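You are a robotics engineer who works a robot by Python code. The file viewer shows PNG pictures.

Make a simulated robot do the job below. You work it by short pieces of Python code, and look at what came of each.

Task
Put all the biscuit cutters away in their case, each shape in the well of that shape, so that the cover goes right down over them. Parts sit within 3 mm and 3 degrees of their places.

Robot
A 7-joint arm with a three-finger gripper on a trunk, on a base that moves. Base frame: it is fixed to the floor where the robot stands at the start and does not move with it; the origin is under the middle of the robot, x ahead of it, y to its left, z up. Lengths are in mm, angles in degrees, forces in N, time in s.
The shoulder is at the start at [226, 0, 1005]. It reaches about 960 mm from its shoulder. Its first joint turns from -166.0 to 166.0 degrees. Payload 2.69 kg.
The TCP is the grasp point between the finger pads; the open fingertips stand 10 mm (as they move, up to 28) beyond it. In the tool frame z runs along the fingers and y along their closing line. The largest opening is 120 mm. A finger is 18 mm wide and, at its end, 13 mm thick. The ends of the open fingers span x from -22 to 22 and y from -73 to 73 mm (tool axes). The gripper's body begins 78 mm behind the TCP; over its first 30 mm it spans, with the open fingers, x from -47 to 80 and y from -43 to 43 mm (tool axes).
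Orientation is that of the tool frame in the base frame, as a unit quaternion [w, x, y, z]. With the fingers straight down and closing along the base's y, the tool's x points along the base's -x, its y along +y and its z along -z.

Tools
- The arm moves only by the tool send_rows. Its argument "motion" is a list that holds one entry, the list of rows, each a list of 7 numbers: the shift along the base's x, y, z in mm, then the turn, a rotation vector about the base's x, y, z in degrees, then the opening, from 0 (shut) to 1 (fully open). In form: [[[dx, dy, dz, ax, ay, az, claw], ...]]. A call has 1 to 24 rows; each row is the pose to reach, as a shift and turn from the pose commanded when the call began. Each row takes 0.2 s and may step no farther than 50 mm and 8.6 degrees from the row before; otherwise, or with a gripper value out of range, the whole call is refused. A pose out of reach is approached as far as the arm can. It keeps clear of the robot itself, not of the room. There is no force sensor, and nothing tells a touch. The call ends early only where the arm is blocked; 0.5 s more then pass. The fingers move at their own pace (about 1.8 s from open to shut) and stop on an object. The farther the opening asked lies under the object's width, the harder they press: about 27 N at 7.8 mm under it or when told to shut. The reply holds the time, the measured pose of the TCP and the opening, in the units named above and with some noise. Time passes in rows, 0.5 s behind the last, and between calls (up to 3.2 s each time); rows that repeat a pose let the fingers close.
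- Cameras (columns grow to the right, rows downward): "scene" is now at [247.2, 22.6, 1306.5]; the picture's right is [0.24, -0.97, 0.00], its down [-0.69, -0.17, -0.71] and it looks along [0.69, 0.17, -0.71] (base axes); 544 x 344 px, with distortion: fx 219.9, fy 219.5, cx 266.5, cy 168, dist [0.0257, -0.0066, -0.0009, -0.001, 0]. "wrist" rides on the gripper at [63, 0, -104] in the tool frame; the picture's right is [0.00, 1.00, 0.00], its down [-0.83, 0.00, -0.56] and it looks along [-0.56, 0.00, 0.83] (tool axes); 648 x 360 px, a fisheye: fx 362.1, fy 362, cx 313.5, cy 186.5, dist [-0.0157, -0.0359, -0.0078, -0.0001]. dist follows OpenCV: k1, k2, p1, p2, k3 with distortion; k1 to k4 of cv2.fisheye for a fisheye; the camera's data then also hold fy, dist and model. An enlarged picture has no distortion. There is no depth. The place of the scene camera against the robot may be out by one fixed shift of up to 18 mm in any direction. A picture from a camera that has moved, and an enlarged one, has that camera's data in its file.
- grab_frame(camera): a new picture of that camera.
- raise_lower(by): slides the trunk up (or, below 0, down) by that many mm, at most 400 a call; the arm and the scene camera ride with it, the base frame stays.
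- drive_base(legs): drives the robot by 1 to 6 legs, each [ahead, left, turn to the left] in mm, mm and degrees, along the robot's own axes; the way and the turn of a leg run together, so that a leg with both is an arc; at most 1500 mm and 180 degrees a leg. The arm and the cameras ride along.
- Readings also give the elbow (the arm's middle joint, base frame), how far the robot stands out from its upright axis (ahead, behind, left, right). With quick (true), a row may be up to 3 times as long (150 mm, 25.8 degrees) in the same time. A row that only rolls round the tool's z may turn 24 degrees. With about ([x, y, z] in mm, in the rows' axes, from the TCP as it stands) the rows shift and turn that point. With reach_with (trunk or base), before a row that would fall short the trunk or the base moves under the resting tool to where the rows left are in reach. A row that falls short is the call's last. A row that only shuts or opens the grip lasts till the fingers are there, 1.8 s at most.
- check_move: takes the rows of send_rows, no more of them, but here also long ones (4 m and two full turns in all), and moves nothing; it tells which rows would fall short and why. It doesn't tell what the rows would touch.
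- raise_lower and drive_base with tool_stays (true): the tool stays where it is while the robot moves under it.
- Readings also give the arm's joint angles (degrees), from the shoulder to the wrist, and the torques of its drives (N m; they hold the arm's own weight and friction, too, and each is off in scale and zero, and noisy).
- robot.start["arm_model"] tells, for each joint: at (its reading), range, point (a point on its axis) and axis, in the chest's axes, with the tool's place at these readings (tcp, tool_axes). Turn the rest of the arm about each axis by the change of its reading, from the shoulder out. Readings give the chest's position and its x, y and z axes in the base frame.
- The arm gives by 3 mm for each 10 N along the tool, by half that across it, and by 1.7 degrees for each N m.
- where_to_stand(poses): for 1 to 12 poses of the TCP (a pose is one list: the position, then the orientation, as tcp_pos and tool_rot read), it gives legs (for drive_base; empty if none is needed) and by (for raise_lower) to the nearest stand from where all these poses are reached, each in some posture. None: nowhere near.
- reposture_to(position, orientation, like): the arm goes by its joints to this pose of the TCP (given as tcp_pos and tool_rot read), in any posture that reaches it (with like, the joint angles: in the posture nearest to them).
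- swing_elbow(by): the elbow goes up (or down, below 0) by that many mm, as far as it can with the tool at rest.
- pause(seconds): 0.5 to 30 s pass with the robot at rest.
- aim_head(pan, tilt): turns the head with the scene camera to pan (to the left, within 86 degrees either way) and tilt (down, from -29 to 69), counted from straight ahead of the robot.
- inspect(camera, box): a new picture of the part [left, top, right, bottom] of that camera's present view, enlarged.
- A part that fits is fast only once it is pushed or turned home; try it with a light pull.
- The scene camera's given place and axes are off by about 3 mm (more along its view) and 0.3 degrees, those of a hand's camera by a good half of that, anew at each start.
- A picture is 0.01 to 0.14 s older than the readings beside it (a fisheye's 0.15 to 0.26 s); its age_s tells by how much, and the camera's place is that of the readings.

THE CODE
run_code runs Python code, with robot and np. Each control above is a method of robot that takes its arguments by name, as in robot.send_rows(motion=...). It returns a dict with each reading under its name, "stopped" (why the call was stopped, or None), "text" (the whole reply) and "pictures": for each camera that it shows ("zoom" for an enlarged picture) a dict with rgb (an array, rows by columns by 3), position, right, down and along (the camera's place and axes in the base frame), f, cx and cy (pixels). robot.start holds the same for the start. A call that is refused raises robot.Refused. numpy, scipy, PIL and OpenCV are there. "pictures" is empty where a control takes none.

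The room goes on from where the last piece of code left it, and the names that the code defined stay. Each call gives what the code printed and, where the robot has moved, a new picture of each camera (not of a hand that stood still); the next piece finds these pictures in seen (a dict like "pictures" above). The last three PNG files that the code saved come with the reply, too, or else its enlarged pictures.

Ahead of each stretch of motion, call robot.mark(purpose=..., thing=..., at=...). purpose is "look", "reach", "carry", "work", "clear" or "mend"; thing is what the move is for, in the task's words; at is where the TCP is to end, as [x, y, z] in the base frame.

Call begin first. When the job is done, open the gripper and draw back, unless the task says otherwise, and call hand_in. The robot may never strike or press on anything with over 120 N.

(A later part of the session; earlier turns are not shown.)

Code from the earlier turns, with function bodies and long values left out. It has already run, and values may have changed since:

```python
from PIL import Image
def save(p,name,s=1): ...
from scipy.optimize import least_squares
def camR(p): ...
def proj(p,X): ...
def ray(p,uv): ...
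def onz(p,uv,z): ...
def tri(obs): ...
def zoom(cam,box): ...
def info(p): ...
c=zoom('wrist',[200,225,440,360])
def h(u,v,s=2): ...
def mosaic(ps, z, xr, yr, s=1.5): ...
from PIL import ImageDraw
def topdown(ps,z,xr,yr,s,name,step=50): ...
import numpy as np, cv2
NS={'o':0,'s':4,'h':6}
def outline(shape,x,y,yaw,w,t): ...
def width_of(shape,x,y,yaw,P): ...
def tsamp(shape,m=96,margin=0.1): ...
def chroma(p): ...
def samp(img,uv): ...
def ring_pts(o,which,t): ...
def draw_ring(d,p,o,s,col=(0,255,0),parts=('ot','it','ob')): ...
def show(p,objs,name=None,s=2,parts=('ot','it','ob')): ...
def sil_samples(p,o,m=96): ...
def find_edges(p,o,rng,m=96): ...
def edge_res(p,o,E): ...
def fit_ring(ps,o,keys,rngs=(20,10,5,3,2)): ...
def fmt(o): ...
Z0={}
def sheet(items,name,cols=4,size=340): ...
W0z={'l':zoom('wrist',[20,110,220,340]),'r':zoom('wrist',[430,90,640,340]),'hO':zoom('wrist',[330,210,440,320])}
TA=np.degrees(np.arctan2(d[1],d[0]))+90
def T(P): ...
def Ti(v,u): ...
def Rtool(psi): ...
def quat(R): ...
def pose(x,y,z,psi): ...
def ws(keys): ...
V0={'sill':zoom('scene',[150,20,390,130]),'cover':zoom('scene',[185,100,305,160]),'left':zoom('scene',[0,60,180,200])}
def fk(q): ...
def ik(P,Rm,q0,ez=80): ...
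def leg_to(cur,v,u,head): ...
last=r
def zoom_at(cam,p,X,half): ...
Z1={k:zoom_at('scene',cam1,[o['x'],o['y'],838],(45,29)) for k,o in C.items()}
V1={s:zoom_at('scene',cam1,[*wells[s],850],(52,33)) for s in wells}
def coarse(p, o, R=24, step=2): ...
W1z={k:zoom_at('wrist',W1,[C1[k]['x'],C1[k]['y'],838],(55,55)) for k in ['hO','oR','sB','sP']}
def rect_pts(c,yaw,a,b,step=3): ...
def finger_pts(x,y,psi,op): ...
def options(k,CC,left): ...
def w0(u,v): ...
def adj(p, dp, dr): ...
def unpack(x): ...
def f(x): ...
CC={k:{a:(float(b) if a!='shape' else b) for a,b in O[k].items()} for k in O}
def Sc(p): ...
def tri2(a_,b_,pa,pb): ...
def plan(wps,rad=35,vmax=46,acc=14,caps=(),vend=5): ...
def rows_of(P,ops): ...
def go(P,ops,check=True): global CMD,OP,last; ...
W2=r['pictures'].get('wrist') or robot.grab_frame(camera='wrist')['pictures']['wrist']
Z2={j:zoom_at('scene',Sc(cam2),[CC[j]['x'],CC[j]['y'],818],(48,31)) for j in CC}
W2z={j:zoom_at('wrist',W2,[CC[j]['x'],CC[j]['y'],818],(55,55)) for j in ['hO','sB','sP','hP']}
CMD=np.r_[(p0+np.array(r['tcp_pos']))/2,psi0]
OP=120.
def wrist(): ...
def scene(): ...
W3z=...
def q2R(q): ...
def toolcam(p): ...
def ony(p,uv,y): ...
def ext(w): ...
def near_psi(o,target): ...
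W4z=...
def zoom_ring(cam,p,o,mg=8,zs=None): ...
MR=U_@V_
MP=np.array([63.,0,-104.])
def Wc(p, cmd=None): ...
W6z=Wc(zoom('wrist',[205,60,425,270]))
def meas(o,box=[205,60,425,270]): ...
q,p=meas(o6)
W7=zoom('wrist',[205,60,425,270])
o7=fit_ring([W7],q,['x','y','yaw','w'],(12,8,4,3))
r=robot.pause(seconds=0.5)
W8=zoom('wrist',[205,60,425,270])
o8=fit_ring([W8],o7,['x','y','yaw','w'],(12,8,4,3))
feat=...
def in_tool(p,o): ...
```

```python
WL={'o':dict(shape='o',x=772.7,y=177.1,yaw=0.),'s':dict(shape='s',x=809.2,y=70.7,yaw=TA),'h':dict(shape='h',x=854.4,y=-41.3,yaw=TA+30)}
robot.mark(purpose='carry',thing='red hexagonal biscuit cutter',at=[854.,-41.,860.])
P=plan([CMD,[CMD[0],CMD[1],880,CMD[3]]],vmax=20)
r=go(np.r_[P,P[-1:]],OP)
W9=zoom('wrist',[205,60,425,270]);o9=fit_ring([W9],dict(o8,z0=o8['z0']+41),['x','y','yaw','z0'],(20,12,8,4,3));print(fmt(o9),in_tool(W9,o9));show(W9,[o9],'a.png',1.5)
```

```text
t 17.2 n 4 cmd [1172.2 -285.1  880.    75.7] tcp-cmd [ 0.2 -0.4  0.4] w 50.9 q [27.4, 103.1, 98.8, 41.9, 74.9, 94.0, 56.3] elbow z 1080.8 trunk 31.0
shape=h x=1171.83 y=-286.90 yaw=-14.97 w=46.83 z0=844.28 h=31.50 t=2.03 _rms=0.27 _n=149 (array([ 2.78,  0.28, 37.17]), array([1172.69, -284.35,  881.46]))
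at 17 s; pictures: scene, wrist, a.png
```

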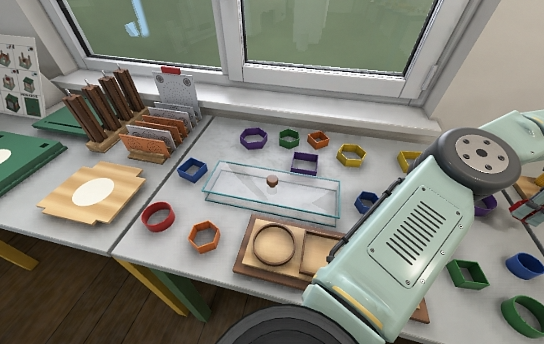

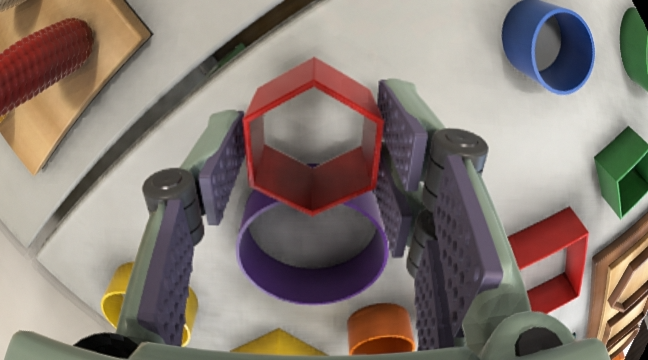

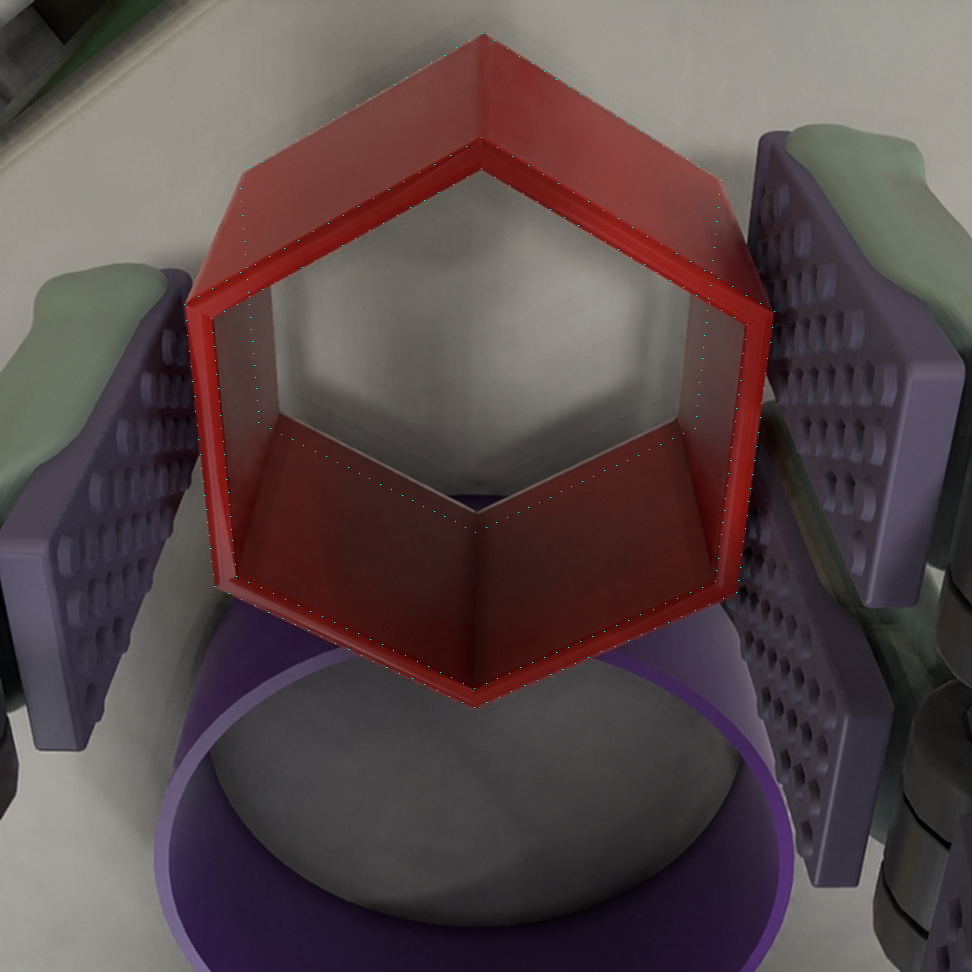

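```python
from scipy.ndimage import gaussian_filter1d
def tool_of(p):
    R=camR(p);U_,_,V_=np.linalg.svd(R);R=U_@V_;Rt=R.T@MR;return np.array(p['position'])-Rt@MP,Rt
def finger_mask(p,op):
    tp,Rt=tool_of(p);H,W=p['rgb'].shape[:2];m=np.zeros((H,W),np.uint8);e=ext(op)-4
    def box(xs,ys0,ys1,z0,z1):
        V=np.array([[x,y,z] for x in xs for z,ys in((z0,ys0),(z1,ys1)) for y in ys],float)
        V=np.array([a_+(b_-a_)*t for a_ in V for b_ in V for t in(0,.33,.66)])@Rt.T+tp
        ok=((V-p['position'])@p['along'])>8
        cv2.fillConvexPoly(m,cv2.convexHull(np.clip(proj(p,V[ok]),-5000,5000).astype(np.int32)),1)
    for sg,xs,off in((-1,(-8,15),-1.3),(1,(-22,28),-1.3)):
        a_=op/2-1.2
        box(xs,[sg*a_+off,sg*(a_+17)+off],[sg*(a_+1.5)+off,sg*(a_+24)+off],e+1.5,e-47)
        box(xs,[sg*(a_+2)+off,sg*(a_+28)+off],[sg*12+off,sg*48+off],e-44,-82)
    box((-50,-20),[-45,45],[-45,45],-76,-90)
    return m
def ray_hits(X,Cpos,o,mg=0.4):
    zlo=np.maximum(X[:,2]+0.6,o['z0']);zhi=o['z0']+o['h'];ok=zlo<zhi
    v=Cpos-X;zz=zlo[:,None]+(zhi-zlo)[:,None]*np.linspace(0,1,12)[None]
    Q=X[:,None,:]+v[:,None,:]*((zz-X[:,2:3])/v[:,2:3])[...,None]
    w=width_of(o['shape'],o['x'],o['y'],o['yaw'],Q.reshape(-1,3)).reshape(len(X),-1)
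    return ok&(w.min(1)<o['w']+2*mg)&(w.max(1)>o['w']-2*o['t']-2*mg)
def edges2(p,o,rng,occ=(),mask=None,parts=None,m=120,sign=None,thr=2.0):
    chroma(p);F=p['_f'];H,W=F.shape[:2];Cp=np.array(p['position']);E=[];t0=tsamp(o['shape'],m,.12)
    for wh in (parts or ('ot','ob','it','ib')):
        X,N,Tn=ring_pts(o,wh,t0);v=Cp-X;f=(v[:,:2]*N[:,:2]).sum(1)/np.linalg.norm(v,axis=1)
        ok={'ot':f<-0.05,'it':f>0.05,'ob':f>0.06,'ib':f<-0.06}[wh]
        if wh=='ib':
            Q=X+v*(o['h']/v[:,2])[:,None];ok&=width_of(o['shape'],o['x'],o['y'],o['yaw'],Q)<o['w']-2*o['t']-4
        for q in occ: ok&=~ray_hits(X,Cp,q,0.9)
        ok&=(-v@p['along'])>20
        uv=proj(p,X);ok&=(uv[:,0]>rng+3)&(uv[:,0]<W-rng-4)&(uv[:,1]>rng+3)&(uv[:,1]<H-rng-4)
        if mask is not None: ok&=mask[np.clip(uv[:,1],0,H-1).astype(int),np.clip(uv[:,0],0,W-1).astype(int)]==0
        if not ok.any(): continue
        X,N,Tn,uv,t=X[ok],N[ok],Tn[ok],uv[ok],t0[ok]
        tt=proj(p,X+Tn*0.1)-uv;tt/=np.linalg.norm(tt,axis=1)[:,None];n=np.c_[tt[:,1],-tt[:,0]]
        n*=(np.sign(((proj(p,X+N*0.1)-uv)*n).sum(1))*(1 if wh[0]=='o' else -1))[:,None]
        s=np.arange(-rng-3,rng+3.01,0.25);Gd=uv[:,None]+n[:,None]*s[None,:,None]
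        col=sum(samp(F,Gd+tt[:,None]*k) for k in(-1.5,0,1.5))/3
        d=gaussian_filter1d(col,3,axis=1,order=1)*4
        if sign is None: g=np.linalg.norm(d,axis=2)
        else: g=np.linalg.norm(d,axis=2)*((d@np.asarray(sign,float))>0)
        g[:,:11]=0;g[:,-11:]=0;j=g.argmax(1);ar=np.arange(len(j));gj=g[ar,j]
        y0,y2=g[ar,j-1],g[ar,np.minimum(j+1,len(s)-1)];dd=np.clip(0.5*(y0-y2)/np.minimum(y0-2*gj+y2,-1e-6),-.5,.5)
        good=(gj>thr)&(j>11)&(j<len(s)-12);e=uv+n*(s[j]+dd*.25)[:,None]
        E.append((wh,t[good],e[good],n[good]))
    return E
def pxmm(p,o): 
    X=np.array([[o['x'],o['y'],o['z0']+o['h']]]);return float(np.linalg.norm(proj(p,X+np.array(p['right']))-proj(p,X)))
def fit2(ps,o,keys,rmm=(2,1,.5,.35),occ=(),masks=None,**kw):
    o=dict(o);keys=[k for k in keys if not(k=='yaw' and o['shape']=='o')];sc=[pxmm(p,o) for p in ps];masks=masks or [None]*len(ps)
    for rg in rmm:
        Es=[edges2(p,o,max(1.5,rg*s_),occ,mk,**kw) for p,s_,mk in zip(ps,sc,masks)];x0=np.array([o[k] for k in keys],float)
        def f(x):
            q=dict(o,**dict(zip(keys,x)));return np.concatenate([edge_res(p,q,E)/s_ for p,E,s_ in zip(ps,Es,sc)]+[(x-x0)*0.02])
        sol=least_squares(f,x0,loss='cauchy',f_scale=max(0.08,rg/4));o.update(dict(zip(keys,map(float,sol.x))))
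    rr=sol.fun[:-len(keys)];o['_rms']=float(np.median(np.abs(rr))) if len(rr) else 9.;o['_n']=len(rr)
    J=sol.jac;o['_sd']=float(np.sqrt(np.diag(np.linalg.inv(J.T@J+1e-9*np.eye(len(keys))))[:2]).max()*0.3)
    fit2.E=Es;return o
def overlay(p,objs,name=None,s=2,mask=None,Es=()):
    im=Image.fromarray(p['rgb']).resize((int(p['rgb'].shape[1]*s),int(p['rgb'].shape[0]*s)),Image.LANCZOS);d=ImageDraw.Draw(im)
    t=np.linspace(0,.9999,200)
    for o in objs:
        for wh in('ot','it'):
            X=ring_pts(o,wh,t)[0];ok=np.ones(len(X),bool)
            for q in objs:
                if q is not o: ok&=~ray_hits(X,np.array(p['position']),q,0)
            for u,v in (proj(p,X[ok])+.5)*s-.5: d.ellipse((u-.8,v-.8,u+.8,v+.8),fill=(0,255,255))
    for E in Es:
        for wh,t_,e,n in E:
            for u,v in (e+.5)*s-.5: d.ellipse((u-1.2,v-1.2,u+1.2,v+1.2),fill=(255,255,255))
    if mask is not None:
        for c_ in cv2.findContours(mask,cv2.RETR_EXTERNAL,cv2.CHAIN_APPROX_SIMPLE)[0]:
            if len(c_)>1: d.line([tuple(x) for x in c_[:,0]*s],fill=(255,0,255))
    if name: im.save(name)
    return im
for s_ in WL:
    o=dict(WL[s_],w=102.,t=4.,z0=823.,h=12.)
    ps=[Sc(V1[s_])];o=fit2(ps,o,['x','y','yaw','w'],(5,3,2,1),sign=[1,1,1]);o=fit2(ps,o,['x','y','yaw','w','t','h'],(2,1,.7),sign=[1,1,1]);print('S1',fmt(o));WL[s_]=o
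    for nm,p,op in(('W1',W1z['case'],120),('W2',W2z['case'],120)):
        q=fit2([p],o,['x','y','yaw'],(6,4,2,1),masks=[finger_mask(p,op)],sign=[1,1,1]);q=fit2([p],q,['x','y','yaw','w','t','h'],(2,1,.7),masks=[finger_mask(p,op)],sign=[1,1,1]);print(nm,fmt(q))
    WL[s_+'w']=q if False else None;WL.pop(s_+'w') if False else None
    break
```

```text
S1 shape=o x=773.79 y=175.43 yaw=0.00 w=100.45 t=4.06 z0=823.00 h=12.04 _rms=0.06 _n=206 _sd=0.09
W1 shape=o x=773.59 y=173.37 yaw=0.00 w=100.46 t=4.12 z0=823.00 h=11.89 _rms=0.04 _n=147 _sd=0.12
W2 shape=o x=771.85 y=174.24 yaw=0.00 w=100.19 t=4.16 z0=823.00 h=11.87 _rms=0.02 _n=159 _sd=0.08
at 17 s; pictures: none, as the robot has not moved
```

```python
WL.pop('ow',None)
for s_ in 'sh':
    o=dict(WL[s_],w=101.,t=4.,z0=823.,h=12.)
    ps=[Sc(V1[s_])];o=fit2(ps,o,['x','y','yaw','w'],(5,3,2,1),sign=[1,1,1]);o=fit2(ps,o,['x','y','yaw','w','t','h'],(2,1,.7),sign=[1,1,1]);print('S1',fmt(o));WL[s_]=o
    for nm,p,op in(('W1',W1z['case'],120),('W2',W2z['case'],120)):
        q=fit2([p],o,['x','y','yaw'],(6,4,2,1),masks=[finger_mask(p,op)],sign=[1,1,1]);q=fit2([p],q,['x','y','yaw','w','t','h'],(2,1,.7),masks=[finger_mask(p,op)],sign=[1,1,1]);print(nm,fmt(q))
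    WL[s_]=q
def held_world(H,p):
    # H: held cutter as fitted at the grasp (o) with that picture's pose; -> bottom centre, yaw, tilt in the pose of picture p
    R0=camR(H['p']);R1=camR(p);M=R1.T@np.linalg.inv(R0.T);o=H['o']
    B=M@(np.array([o['x'],o['y'],o['z0']])-H['p']['position'])+p['position'];a=np.radians(o['yaw']);n=M@[np.cos(a),np.sin(a),0]
    return dict(o,x=float(B[0]),y=float(B[1]),z0=float(B[2]),yaw=float(np.degrees(np.arctan2(n[1],n[0])))),M@[0,0,1.]
H=dict(o=o8,p=W8)
def aim(H,well,psi_want,zb):
    # commanded pose that puts the held cutter's bottom centre over the well's centre at height zb
    tp,Rt=tool_of(H['p']);o=H['o'];off=(np.array([o['x'],o['y'],o['z0']])-tp)@Rt
    psi_g=np.degrees(np.arctan2(-Rt[0,1],Rt[1,1]));psi=psi_want
    if o['shape']!='o':
        st=360/NS[o['shape']];c=psi_g+well['yaw']-o['yaw']+st*np.arange(-8,9);psi=c[np.argmin(np.abs(c-psi_want))]
    return np.r_[np.array([well['x'],well['y'],zb])-Rtool(psi).apply(off),psi]
A=aim(H,WL['h'],TA+60,823+12+10);print(A)
P=plan([CMD,[CMD[0]-25,CMD[1]+20,892,CMD[3]],[A[0]+20,A[1]-15,A[2]+10,A[3]],A],rad=[20,(60,20)])
r=go(np.r_[P,P[-1:]],OP)
W10=wrist();W10z=zoom('wrist',[180,5,450,275]);hw,ax=held_world(H,W10z);print(fmt(hw),ax)
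mk=finger_mask(W10z,51);q=fit2([W10z],WL['h'],['x','y','yaw'],(4,2,1),occ=[hw],masks=[mk],sign=[1,1,1]);q=fit2([W10z],q,['x','y','yaw','w','t','h'],(1,.6,.4),occ=[hw],masks=[mk],sign=[1,1,1]);print(fmt(q))
overlay(W10z,[q,hw],'a.png',2,mk,fit2.E)
```

```text
S1 shape=s x=807.97 y=70.09 yaw=20.20 w=102.13 t=5.52 z0=823.00 h=12.34 _rms=0.06 _n=118 _sd=3.40
W1 shape=s x=813.00 y=65.39 yaw=20.16 w=99.84 t=3.97 z0=823.00 h=12.02 _rms=0.03 _n=110 _sd=0.12
W2 shape=s x=811.67 y=66.50 yaw=20.28 w=99.99 t=4.15 z0=823.00 h=11.83 _rms=0.07 _n=234 _sd=0.07
S1 shape=h x=855.36 y=-44.87 yaw=50.17 w=100.75 t=4.13 z0=823.00 h=11.90 _rms=0.05 _n=229 _sd=0.10
W1 shape=h x=854.11 y=-46.18 yaw=50.25 w=100.11 t=4.21 z0=823.00 h=11.85 _rms=0.07 _n=190 _sd=0.10
W2 shape=h x=852.71 y=-44.85 yaw=50.26 w=100.06 t=4.29 z0=823.00 h=11.71 _rms=0.05 _n=192 _sd=0.11
[853.37553382 -42.09804045 882.07896947  80.6210379 ]
t 20.1 n 13 cmd [853.4 -42.1 882.1  80.6] tcp-cmd [ 0.7  0.5 -0.6] w 50.9 q [-37.5, 105.7, 73.8, 138.3, 67.4, 88.6, 17.5] elbow z 1111.8 trunk 31.0
shape=h x=853.09 y=-46.45 yaw=-10.08 w=46.83 z0=845.00 h=31.50 t=2.03 _rms=0.26 _n=145 [0.00563413 0.00425377 0.99991765]
shape=h x=854.95 y=-45.45 yaw=50.15 w=97.87 t=3.82 z0=823.00 h=17.22 _rms=0.01 _n=53 _sd=0.30
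at 20 s; pictures: scene, wrist, a.png
```

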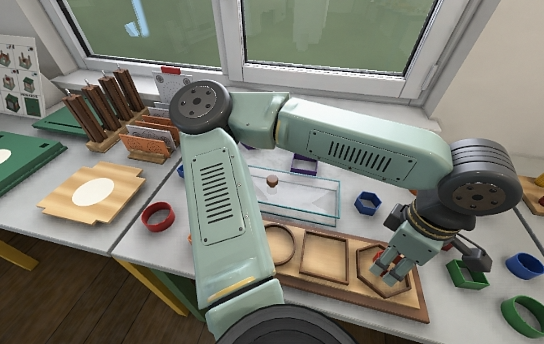

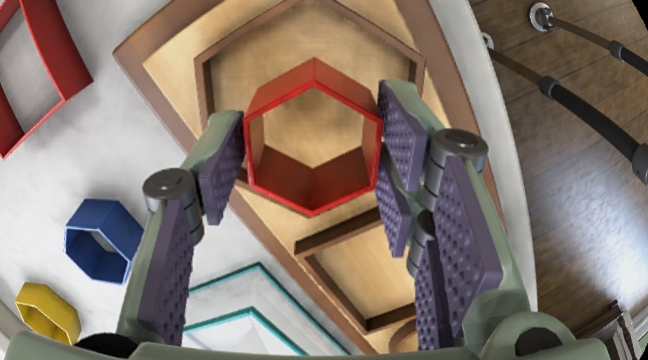

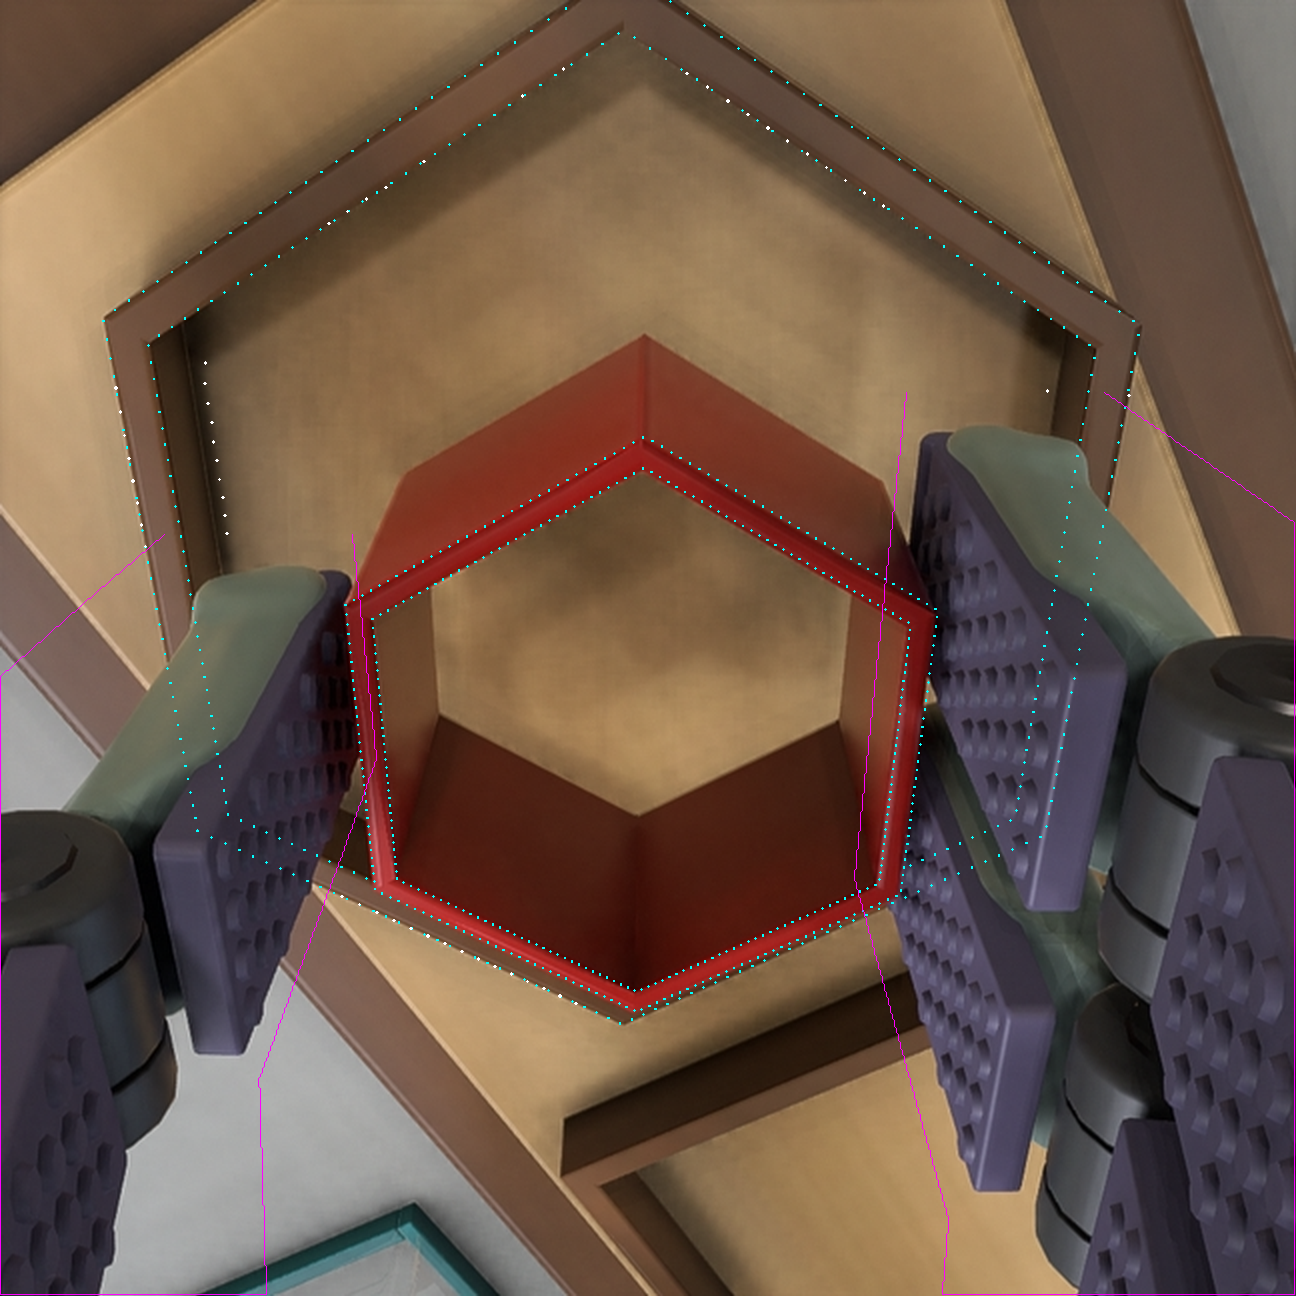

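```python
def case_rings(K):
    a=np.radians(K['yaw']);L=np.array([-np.sin(a),np.cos(a)]);out={}
    for s_,du,dy in(('o',K['do'],0),('s',K['ds'],0),('h',K['dh'],30)):
        c_=np.array([K['x'],K['y']])+L*du;out[s_]=dict(shape=s_,x=c_[0],y=c_[1],yaw=K['yaw']+dy,w=K['w'],t=K['t'],z0=K['z0'],h=K['h'])
    return out
def sample_edge(p,X,Tn,rng,sign_dir=None,thr=0.012,mask=None,avg=4,sig=3.2):
    chroma(p)
    if '_lg' not in p: p['_lg']=np.log(p['_f']+25)
    F=p['_lg'];H_,W_=F.shape[:2];uv=proj(p,X)
    ok=((X-p['position'])@p['along']>20)&(uv[:,0]>rng+6)&(uv[:,0]<W_-rng-7)&(uv[:,1]>rng+6)&(uv[:,1]<H_-rng-7)
    if mask is not None: ok&=mask[np.clip(uv[:,1],0,H_-1).astype(int),np.clip(uv[:,0],0,W_-1).astype(int)]==0
    idx=np.where(ok)[0]
    if len(idx)==0: return idx,np.zeros((0,2)),np.zeros((0,2)),np.zeros(0)
    X,Tn,uv=X[idx],Tn[idx],uv[idx];tt=proj(p,X+Tn*.1)-uv;tt/=np.linalg.norm(tt,axis=1)[:,None];n=np.c_[tt[:,1],-tt[:,0]]
    s=np.arange(-rng-3,rng+3.01,0.25);Gd=uv[:,None]+n[:,None]*s[None,:,None]
    ks=np.linspace(-avg,avg,7);col=sum(samp(F,Gd+tt[:,None]*k) for k in ks)/len(ks)
    d=(gaussian_filter1d(col,sig,axis=1,order=1)-0.7*gaussian_filter1d(col,sig*4,axis=1,order=1))*4
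    g=np.linalg.norm(d,axis=2);gw=g*np.exp(-0.5*(s/(rng*1.0))**2)[None]
    pk=np.zeros_like(g,bool);pk[:,1:-1]=(g[:,1:-1]>=g[:,:-2])&(g[:,1:-1]>g[:,2:]);pk[:,:12]=False;pk[:,-12:]=False
    j=np.clip((gw*pk).argmax(1),1,len(s)-2);ar=np.arange(len(j));gj=g[ar,j]
    y0,y2=g[ar,j-1],g[ar,j+1];dd=np.clip(0.5*(y0-y2)/np.minimum(y0-2*gj+y2,-1e-9),-.5,.5)
    good=pk[ar,j]&(gj>thr);e=uv+n*(s[j]+dd*.25)[:,None]
    return idx[good],e[good],n[good],gj[good]
def ring_edges(p,o,rng,occ=(),mask=None,m=96,parts=('ot','it','ob','ib'),allround=True):
    Cp=np.array(p['position']);t0=tsamp(o['shape'],m,.12);E=[]
    for wh in parts:
        X,N,Tn=ring_pts(o,wh,t0);v=Cp-X;f=(v[:,:2]*N[:,:2]).sum(1)/np.linalg.norm(v,axis=1)
        if wh=='ot': ok=(f<-0.01)|((f>0.16)&allround)
        elif wh=='it': ok=(f>0.01)|((f<-0.16)&allround)
        elif wh=='ob': ok=f>0.12
        else:
            Q=X+v*(o['h']/v[:,2])[:,None];ok=(f<-0.12)&(width_of(o['shape'],o['x'],o['y'],o['yaw'],Q)<o['w']-2*o['t']-3)
        for q in occ: ok&=~ray_hits(X,Cp,q,0.9)
        if not ok.any(): continue
        i,e,n,g=sample_edge(p,X[ok],Tn[ok],rng,mask=mask,avg=2 if o['shape']=='o' else 4)
        E.append((wh,t0[ok][i],e,n))
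    return E
def fit_case(views,K,keys,rmm=(2,1,.6,.4),free=None):
    # views: (p,mask,occluders); free: indices of views that get their own small shift
    K=dict(K);free=free or [];sh=np.zeros((len(views),3))
    def vp(i,sh): return dict(views[i][0],position=np.array(views[i][0]['position'])+sh[i])
    for v_ in views: sample_edge(v_[0],np.zeros((1,3)),np.ones((1,3)),2)
    for rg in rmm:
        Rg=case_rings(K);Es=[]
        for i,(p,mk,occ) in enumerate(views):
            for s_,o in Rg.items():
                sc=pxmm(p,o)
                if not np.isfinite(sc) or sc>40 or (np.array([o['x'],o['y'],o['z0']])-p['position'])@p['along']<30: continue
                E=ring_edges(vp(i,sh),o,max(1.5,rg*sc),list(occ)+[q for j,q in Rg.items() if j!=s_],mk);Es.append((i,s_,E,sc))
        x0=np.r_[[K[k] for k in keys],sh[free].ravel()]
        def f(x):
            Rg=case_rings(dict(K,**dict(zip(keys,x))));s2=sh.copy();s2[free]=x[len(keys):].reshape(-1,3)
            return np.concatenate([edge_res(vp(i,s2),Rg[s_],E)/sc for i,s_,E,sc in Es]+[(x-x0)*.02,x[len(keys):]*0.1])
        sol=least_squares(f,x0,loss='cauchy',f_scale=max(.1,rg/4));K.update(dict(zip(keys,map(float,sol.x))));sh[free]=sol.x[len(keys):].reshape(-1,3)
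    rr=sol.fun[:-(2*len(x0)-len(keys))];K['_rms']=float(np.median(np.abs(rr)));K['_n']=len(rr);fit_case.Es=Es;fit_case.sh=sh
    return K
K=dict(x=812.2,y=64.7,yaw=20.26,do=116.8,ds=1.9,dh=-116.8,w=100.1,t=4.1,h=11.9,z0=823.)
vW2=[(W2z['case'],finger_mask(W2z['case'],120),[])];vW1=[(W1z['case'],finger_mask(W1z['case'],120),[])]
for nm,v_,K0 in(('W2',vW2,K),('W1',vW1,dict(K,x=813.6,y=63.6)),('S1',[(Sc(V1[s_]),None,[]) for s_ in 'osh'],dict(K,x=814.4,y=65.4))):
    print(nm,fmt(fit_case(v_,K0,['x','y','yaw','do','ds','w','t','h'])))
W10b=[zoom('wrist',b_) for b_ in([170,0,330,160],[300,0,460,160],[200,150,450,345])]
v10=[(p,finger_mask(p,51),[hw]) for p in W10b]
K10=fit_case(v10,dict(K,x=813.5,y=64.5),['x','y','yaw'],(3,2,1));K10=fit_case(v10,K10,['x','y','yaw','z0'],(2,1,.6,.4));print(fmt(K10))
K11=fit_case(v10,K10,['x','y','yaw','z0','t','h','w'],(.6,.4));print(fmt(K11))
ims=[overlay(p,list(case_rings(K11).values())+[hw],None,1,None,[E for i,s_,E,sc in fit_case.Es if i==j]) for j,p in enumerate(W10b)]
S=Image.new('RGB',(1296,1296));[S.paste(im,xy) for im,xy in zip(ims,[(0,0),(648,0),(324,648)])];S.save('a.png')
```

```text
W2 x=812.26 y=64.81 yaw=20.29 do=116.69 ds=1.83 dh=-116.80 w=99.92 t=4.04 h=11.96 z0=823.00 _rms=0.08 _n=651
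W1 x=813.83 y=63.52 yaw=20.18 do=117.17 ds=2.05 dh=-116.80 w=99.99 t=4.00 h=11.96 z0=823.00 _rms=0.08 _n=544
S1 x=814.81 y=64.67 yaw=20.31 do=118.20 ds=2.86 dh=-116.80 w=100.59 t=4.03 h=12.13 z0=823.00 _rms=0.06 _n=1285
x=815.95 y=65.11 yaw=19.90 do=116.80 ds=1.90 dh=-116.80 w=100.10 t=4.10 h=11.90 z0=823.72 _rms=0.08 _n=157
x=815.76 y=65.45 yaw=20.05 do=116.80 ds=1.90 dh=-116.80 w=100.58 t=3.95 h=12.51 z0=822.86 _rms=0.03 _n=149
at 20 s; pictures: a.png
```

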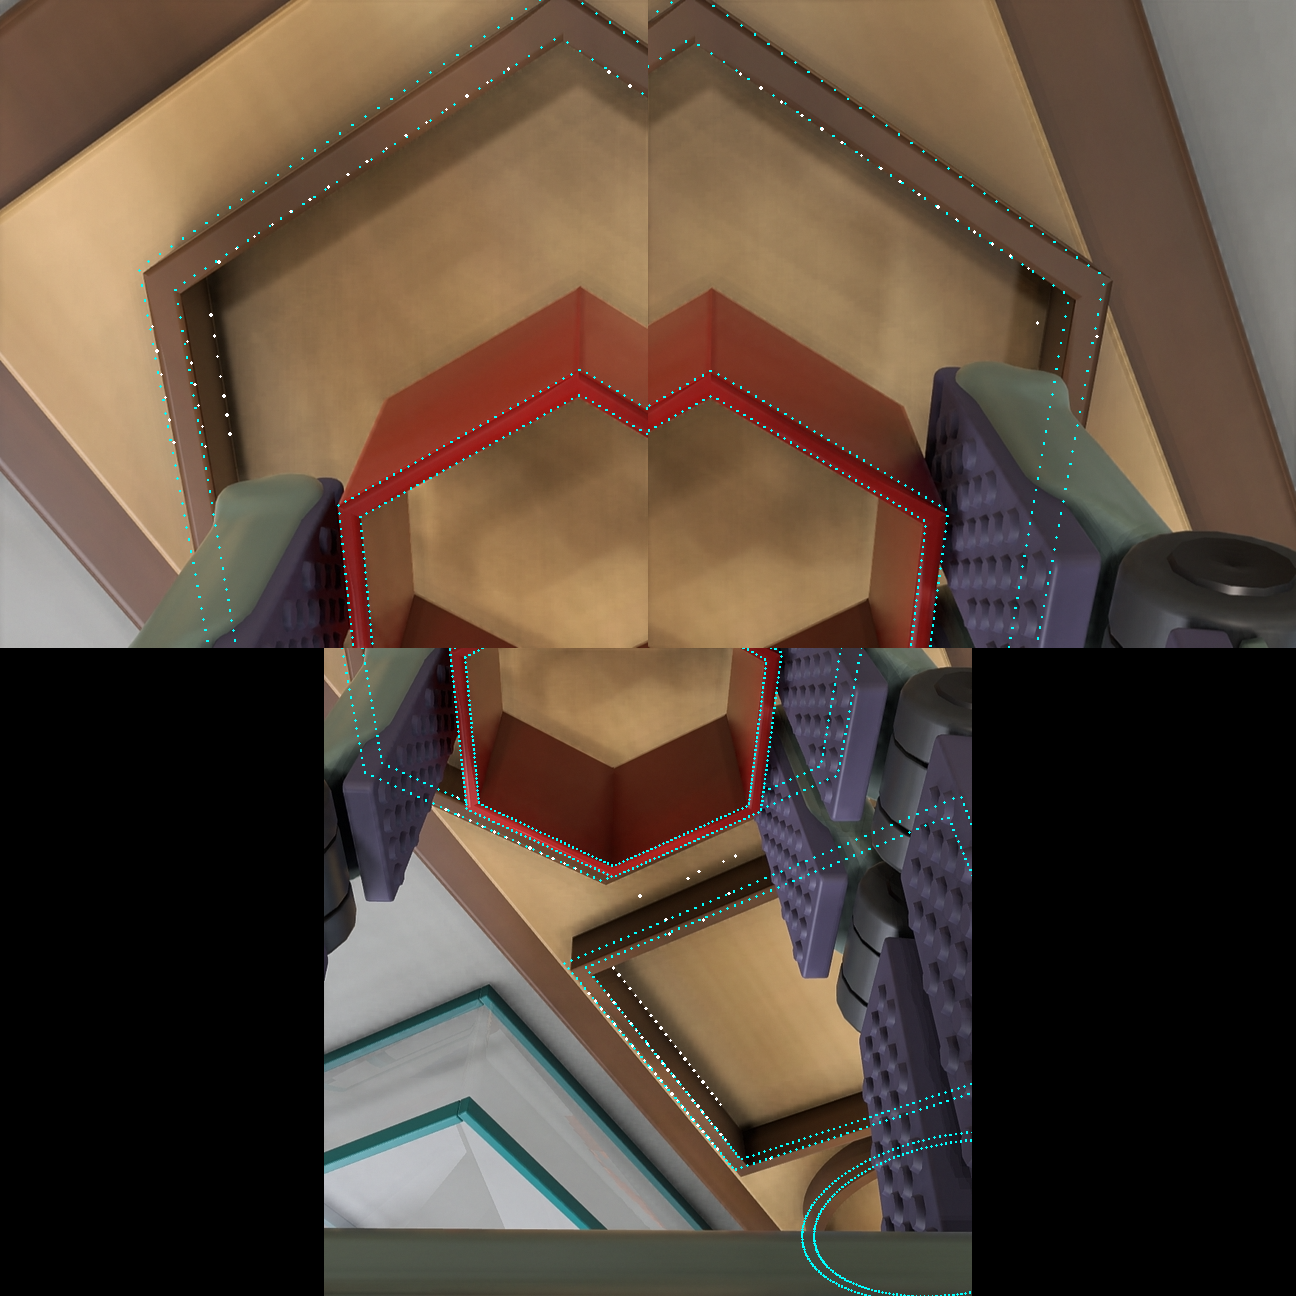

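```python
pts=[(W10z,h(104,318)),(W10z,h(1137,326)),(W10z,h(622,1024)),(W10z,h(149,346)),(W10z,h(624,33)),(W10z,h(1096,348)),(W10z,h(562,1175)),(W10b[2],(739-324,1177-648))]
for zt in (831,835,839):
    Q=np.array([onz(p,uv,zt)[0] for p,uv in pts]);a=np.radians(20.26)
    vu=np.c_[Q[:,0]*np.cos(a)+Q[:,1]*np.sin(a),-Q[:,0]*np.sin(a)+Q[:,1]*np.cos(a)]
    print(zt,vu.round(1).tolist(),'flats',np.linalg.norm(Q[0]-Q[1]).round(2),np.linalg.norm(Q[3]-Q[5]).round(2),'sq side',np.linalg.norm(Q[6]-Q[7]).round(2),'centre',Q[:3].mean(0).round(1),Q[3:6].mean(0).round(1))
print({s_:(round(o['x']*np.cos(a)+o['y']*np.sin(a),1),round(-o['x']*np.sin(a)+o['y']*np.cos(a),1)) for s_,o in case_rings(K).items()})
print(W10['position'],tool_of(W10)[0]-CMD[:3],tool_of(W10)[1][:,2],last['tool_rot'],last['chest axes'])
```

```text
831 [[818.1, -387.4], [728.5, -335.4], [818.4, -283.4], [816.0, -383.1], [760.6, -383.1], [732.8, -335.4], [839.9, -263.6], [841.2, -158.3]] flats 103.64 95.87 sq side 105.27 centre [855.7 -41.7 831. ] [849.3 -77.9 831. ]
835 [[816.5, -387.5], [729.2, -336.8], [816.8, -286.2], [814.4, -383.3], [760.4, -383.3], [733.4, -336.8], [837.7, -266.9], [839.0, -164.3]] flats 100.97 93.4 sq side 102.56 centre [855.4 -43.3 835. ] [849.2 -78.6 835. ]
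839 [[814.9, -387.6], [729.9, -338.3], [815.2, -289.0], [812.9, -383.5], [760.3, -383.5], [734.0, -338.3], [835.5, -270.2], [836.8, -170.3]] flats 98.3 90.93 sq side 99.84 centre [855.1 -45.  839. ] [849.  -79.3 839. ]
{'o': (np.float64(784.4), np.float64(-103.8)), 's': (np.float64(784.4), np.float64(-218.7)), 'h': (np.float64(784.4), np.float64(-337.4))}
[ 843.8 -105.6  986.2] [ 0.56859166 -1.55298951 -0.01552322] [-0.00472005 -0.00141099 -0.99998787] [0.0, -0.646, 0.764, 0.001] [[0.9363, 0.3513, -0.0001], [-0.3513, 0.9363, 0.0001], [0.0001, -0.0001, 1.0]]
at 20 s; pictures: none, as the robot has not moved
```

```python
def fit3(p,o,keys,rmm=(1.5,.8,.5,.35),occ=(),mask=None,parts=('ot','it','ob','ib'),allround=False):
    o=dict(o);keys=[k for k in keys if not(k=='yaw' and o['shape']=='o')];sc=pxmm(p,o)
    for rg in rmm:
        E=ring_edges(p,o,max(1.5,rg*sc),occ,mask,parts=parts,allround=allround);x0=np.array([o[k] for k in keys],float)
        f=lambda x: np.r_[edge_res(p,dict(o,**dict(zip(keys,x))),E)/sc,(x-x0)*0.02]
        sol=least_squares(f,x0,loss='cauchy',f_scale=max(0.08,rg/4));o.update(dict(zip(keys,map(float,sol.x))))
    rr=sol.fun[:-len(keys)];o['_rms']=float(np.median(np.abs(rr))) if len(rr) else 9.;o['_n']=len(rr)
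    o['_in']=int((np.abs(rr)<.25).sum())
    fit3.E=E;return o
# case in the present view, each well on its own with free size
hq=dict(shape='h',x=855.4,y=-43.3,yaw=50.0,w=101.,t=4.,z0=823.,h=12.)
W10c=zoom('wrist',[175,0,445,250]);mk=finger_mask(W10c,51)
hq=fit3(W10c,hq,['x','y','yaw','w'],(1,.6,.4),[hw],mk,('ot','it'),True);print(fmt(hq));Eh=fit3.E
sq=dict(shape='s',x=812.5,y=71.5,yaw=20.2,w=102.5,t=4.,z0=823.,h=12.)
a=np.radians(20.26);sq['x'],sq['y']=np.array([[np.cos(a),-np.sin(a)],[np.sin(a),np.cos(a)]])@[838.3-51.2,-215.6]
mk2=finger_mask(W10b[2],51);sq=fit3(W10b[2],sq,['x','y','yaw','w'],(1.5,1,.6),[hw,hq],mk2,allround=True);print(fmt(sq));Es_=fit3.E
W10o={}
for j in('hB','sR','hY'):
    p=zoom_ring('wrist',W10,CC[j],12);o=coarse(p,CC[j],R=10,step=1);o=fit_ring([p],o,['x','y','yaw','w'],(10,6,4));o=fit3(p,o,['x','y','yaw','w'],(.6,.4),mask=finger_mask(p,51));W10o[j]=(p,o,fit3.E);print(j,fmt(o))
S=Image.new('RGB',(1296,1296+432));S.paste(overlay(W10c,[hq,hw],None,1,None,[Eh]),(0,0));S.paste(overlay(W10b[2],[sq],None,1,None,[Es_]),(648,0))
S=S.crop((0,0,1296,1080))
for i,(p,o,E) in enumerate(W10o.values()): S.paste(overlay(p,[o],None,1,None,[E]).resize((432,432)),(432*i,648))
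S.save('a.png')
```

```text
shape=h x=855.32 y=-43.35 yaw=50.21 w=101.42 t=4.00 z0=823.00 h=12.00 _rms=0.03 _n=55 _in=54
shape=s x=813.34 y=70.43 yaw=20.14 w=102.03 t=4.00 z0=823.00 h=12.00 _rms=0.04 _n=108 _in=108
hB shape=h x=1021.34 y=26.77 yaw=19.03 w=52.60 z0=802.30 h=31.47 t=2.03 _rms=0.02 _n=45 _in=39
sR shape=s x=1032.45 y=-114.02 yaw=12.88 w=87.97 z0=802.30 h=31.47 t=2.03 _rms=0.08 _n=137 _in=108
hY shape=h x=1187.54 y=130.65 yaw=27.91 w=78.86 z0=802.30 h=31.47 t=2.03 _rms=0.06 _n=68 _in=50
at 20 s; pictures: a.png
```

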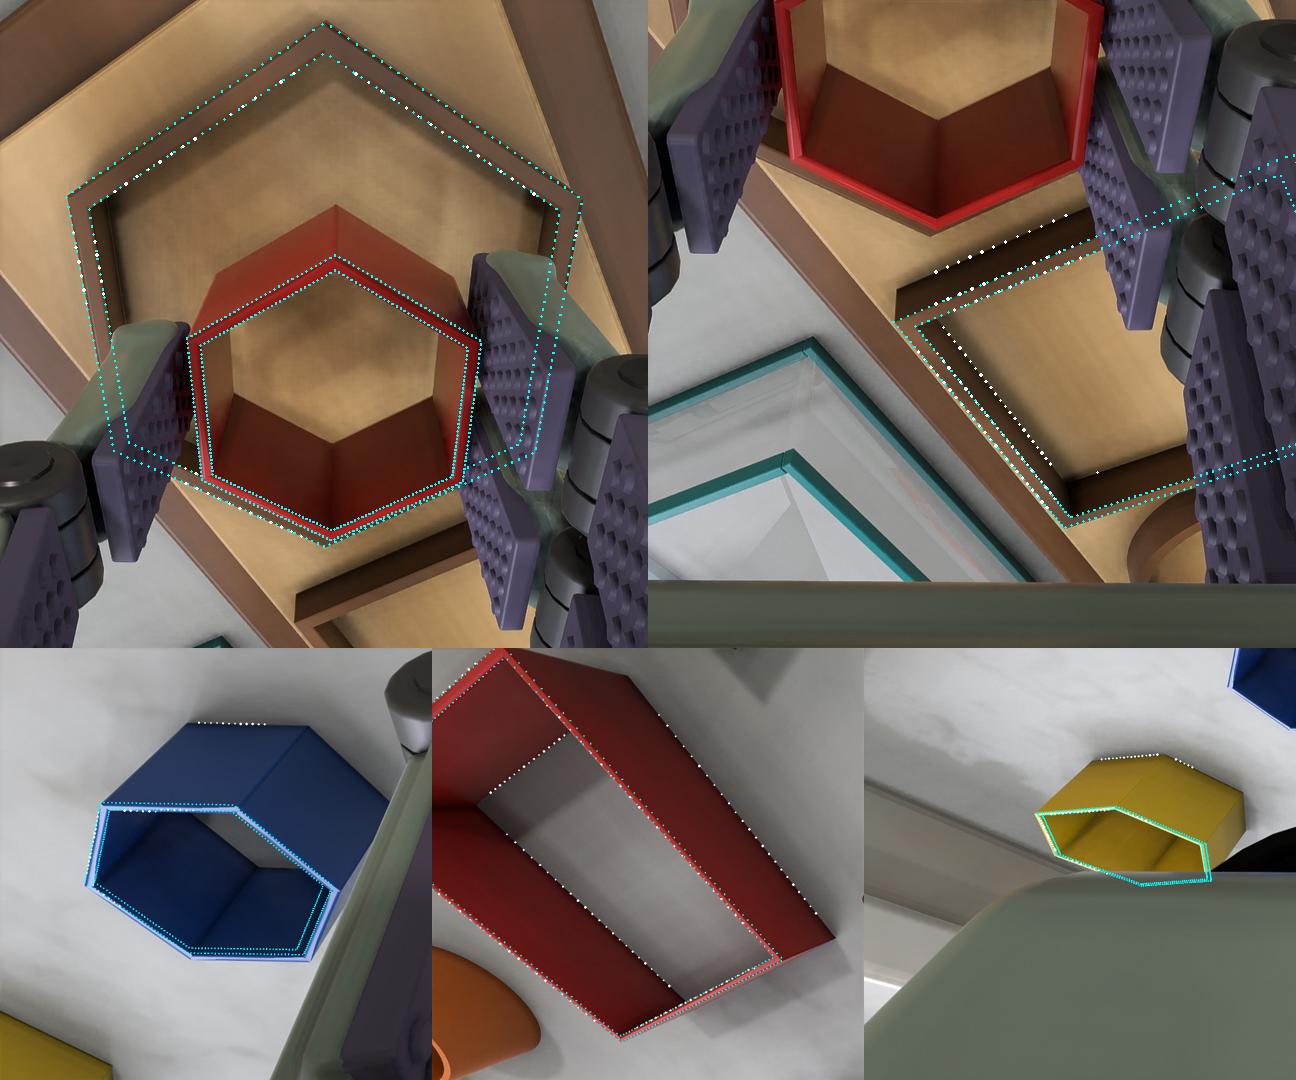

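```python
def finger_mask(p,op,grow=0.6):
    tp,Rt=tool_of(p);H_,W_=p['rgb'].shape[:2];m=np.zeros((H_,W_),np.uint8);e=ext(op)-6.5
    def box(xs,ys0,ys1,z0,z1):
        V=np.array([[x,y,z] for x in xs for z,ys in((z0,ys0),(z1,ys1)) for y in ys],float)
        V=np.array([a_+(b_-a_)*t for a_ in V for b_ in V for t in(0,.33,.66)])@Rt.T+tp
        ok=((V-p['position'])@p['along'])>12
        if ok.sum()>2: cv2.fillConvexPoly(m,cv2.convexHull(np.clip(proj(p,V[ok]),-5000,5000).astype(np.int32)),1)
    for sg,xs in((-1,(-6,14)),(1,(-20,26))):
        a_=op/2;off=-1.1;g=grow
        box(xs,[sg*(a_-.6-g)+off,sg*(a_+13.5+g)+off],[sg*(a_+1-g)+off,sg*(a_+16+g)+off],e+1+g,e-44)
        box(xs,[sg*(a_+5)+off,sg*(a_+21+g)+off],[sg*(a_+5)+off,sg*(a_+21+g)+off],e-40,e-55)
        box(xs,[sg*(a_+4)+off,sg*(a_+16+g)+off],[sg*15+off,sg*30+off],e-52,-76)
    box((-50,-1),[-45,45],[-45,45],-79,-90)
    return m
S=Image.new('RGB',(1296,1440));S.paste(overlay(W10,[],None,2,finger_mask(W10,51)),(0,0));S.paste(overlay(W2,[],None,2,finger_mask(W2,120)),(0,720));S.save('a.png')
OB=[]  # (name, cam, stand, view id, picture, edges, px/mm)
def add(k,cm,st,vid,p,o,E): OB.append((k,cm,st,vid,p,E,pxmm(p,o)))
mk=finger_mask(W10c,51);hq=fit3(W10c,hq,['x','y','yaw','w'],(.6,.4),[hw],mk,('ot','it'),True);print(fmt(hq));add('h','W',2,'W10',W10c,hq,fit3.E)
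sq=fit3(W10b[2],sq,['x','y','yaw','w'],(.6,.4),[hw,hq],finger_mask(W10b[2],51),allround=True);print(fmt(sq));add('s','W',2,'W10',W10b[2],sq,fit3.E)
def addcut(k,cm,st,vid,p,op=None,o=None,minn=40):
    pp=Sc(p) if cm=='S' else p
    if o is None:
        o=coarse(pp,CC[k],R=8,step=1);o=fit_ring([pp],o,['x','y','yaw','w'],(8,5,3))
    o=fit3(pp,o,['x','y','yaw','w'],(.8,.5),mask=None if op is None else finger_mask(p,op))
    if o['_in']>=minn and abs(o['w']/CC[k]['w']-1)<.03: add(k,cm,st,vid,p,o,fit3.E)
    else: print('skip',k,vid,fmt(o))
    return o
for j in('hB','sR','hY'): print(j,fmt(addcut(j,'W',2,'W10',W10o[j][0],51)))
for j in('hO','sB','sP','hP'): addcut(j,'W',2,'W2',W2z[j],120)
addcut('sR','W',2,'W2',W2z['case'],120)
for j in('hO','oR','sB','sP'): addcut(j,'W',1,'W1',W1z[j],120)
for j in('sR','oP','oO'): addcut(j,'W',1,'W1',W1z['case'],120)
addcut('hO','W',0,'W0',W0z['hO'],120);addcut('sB','W',0,'W0',W0z['r'],120)
addcut('hR','W',2,'W8',W8,51,o8)
Cold=CC['hR']
for vid,st,Zs in(('S0',0,Z0),('S1',1,Z1),('S2',2,Z2)):
    for j in Zs:
        if j not in('hR','sP') and not(j=='sB'): addcut(j,'S',st,vid,Zs[j])
for vid,cm,st,ps,K0 in(('W2','W',2,[W2z['case']],K),('W1','W',1,[W1z['case']],dict(K,x=813.6,y=63.6)),('W0','W',0,[c,W0z['l']],dict(K,x=812.6,y=64)),('S1','S',1,[V1[s_] for s_ in 'osh'],dict(K,x=814.4,y=65.4)),('S0','S',0,[V0[s_] for s_ in 'osh'],dict(K,x=813,y=66))):
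    vs_=[(Sc(p),None,[]) if cm=='S' else (p,finger_mask(p,120),[]) for p in ps]
    Kq=fit_case(vs_,K0,['x','y','yaw'],(4,3,2));Kq=fit_case(vs_,Kq,['x','y','yaw','do','ds','w']);print(vid,fmt(Kq))
    for i,s_,E,sc in fit_case.Es:
        if sum(len(e[1]) for e in E)>20: OB.append((s_,cm,st,vid,ps[i],E,sc))
print(len(OB))
```

```text
shape=h x=855.31 y=-43.34 yaw=50.20 w=101.44 t=4.00 z0=823.00 h=12.00 _rms=0.02 _n=60 _in=59
shape=s x=813.24 y=70.49 yaw=20.13 w=102.20 t=4.00 z0=823.00 h=12.00 _rms=0.04 _n=123 _in=123
hB shape=h x=1020.35 y=27.22 yaw=18.91 w=54.65 z0=802.30 h=31.47 t=2.03 _rms=0.09 _n=143 _in=121
sR shape=s x=1032.47 y=-114.01 yaw=12.85 w=87.96 z0=802.30 h=31.47 t=2.03 _rms=0.09 _n=136 _in=107
hY shape=h x=1187.70 y=130.27 yaw=27.94 w=78.19 z0=802.30 h=31.47 t=2.03 _rms=0.14 _n=128 _in=91
skip oO W1 shape=o x=1164.11 y=-81.68 yaw=-0.00 w=51.67 z0=802.30 h=31.47 t=2.03 _rms=0.25 _n=94 _in=47
skip sB W0 shape=s x=841.57 y=523.95 yaw=4.94 w=62.76 z0=802.30 h=31.47 t=2.03 _rms=9.00 _n=0 _in=0
skip sG S0 shape=s x=951.57 y=-194.95 yaw=26.89 w=44.59 z0=802.30 h=31.47 t=2.03 _rms=0.08 _n=147 _in=97
W2 x=812.29 y=64.75 yaw=20.29 do=116.72 ds=1.83 dh=-116.80 w=100.01 t=4.10 h=11.90 z0=823.00 _rms=0.07 _n=660
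W1 x=813.90 y=63.46 yaw=20.19 do=117.21 ds=2.07 dh=-116.80 w=100.12 t=4.10 h=11.90 z0=823.00 _rms=0.08 _n=571
W0 x=816.76 y=63.83 yaw=20.27 do=117.16 ds=1.47 dh=-116.80 w=100.77 t=4.10 h=11.90 z0=823.00 _rms=0.06 _n=558
S1 x=814.90 y=64.65 yaw=20.30 do=118.25 ds=2.89 dh=-116.80 w=100.66 t=4.10 h=11.90 z0=823.00 _rms=0.06 _n=1286
S0 x=816.22 y=68.05 yaw=20.47 do=118.81 ds=3.02 dh=-116.80 w=100.81 t=4.10 h=11.90 z0=823.00 _rms=0.10 _n=1590
84
at 20 s; pictures: a.png
```

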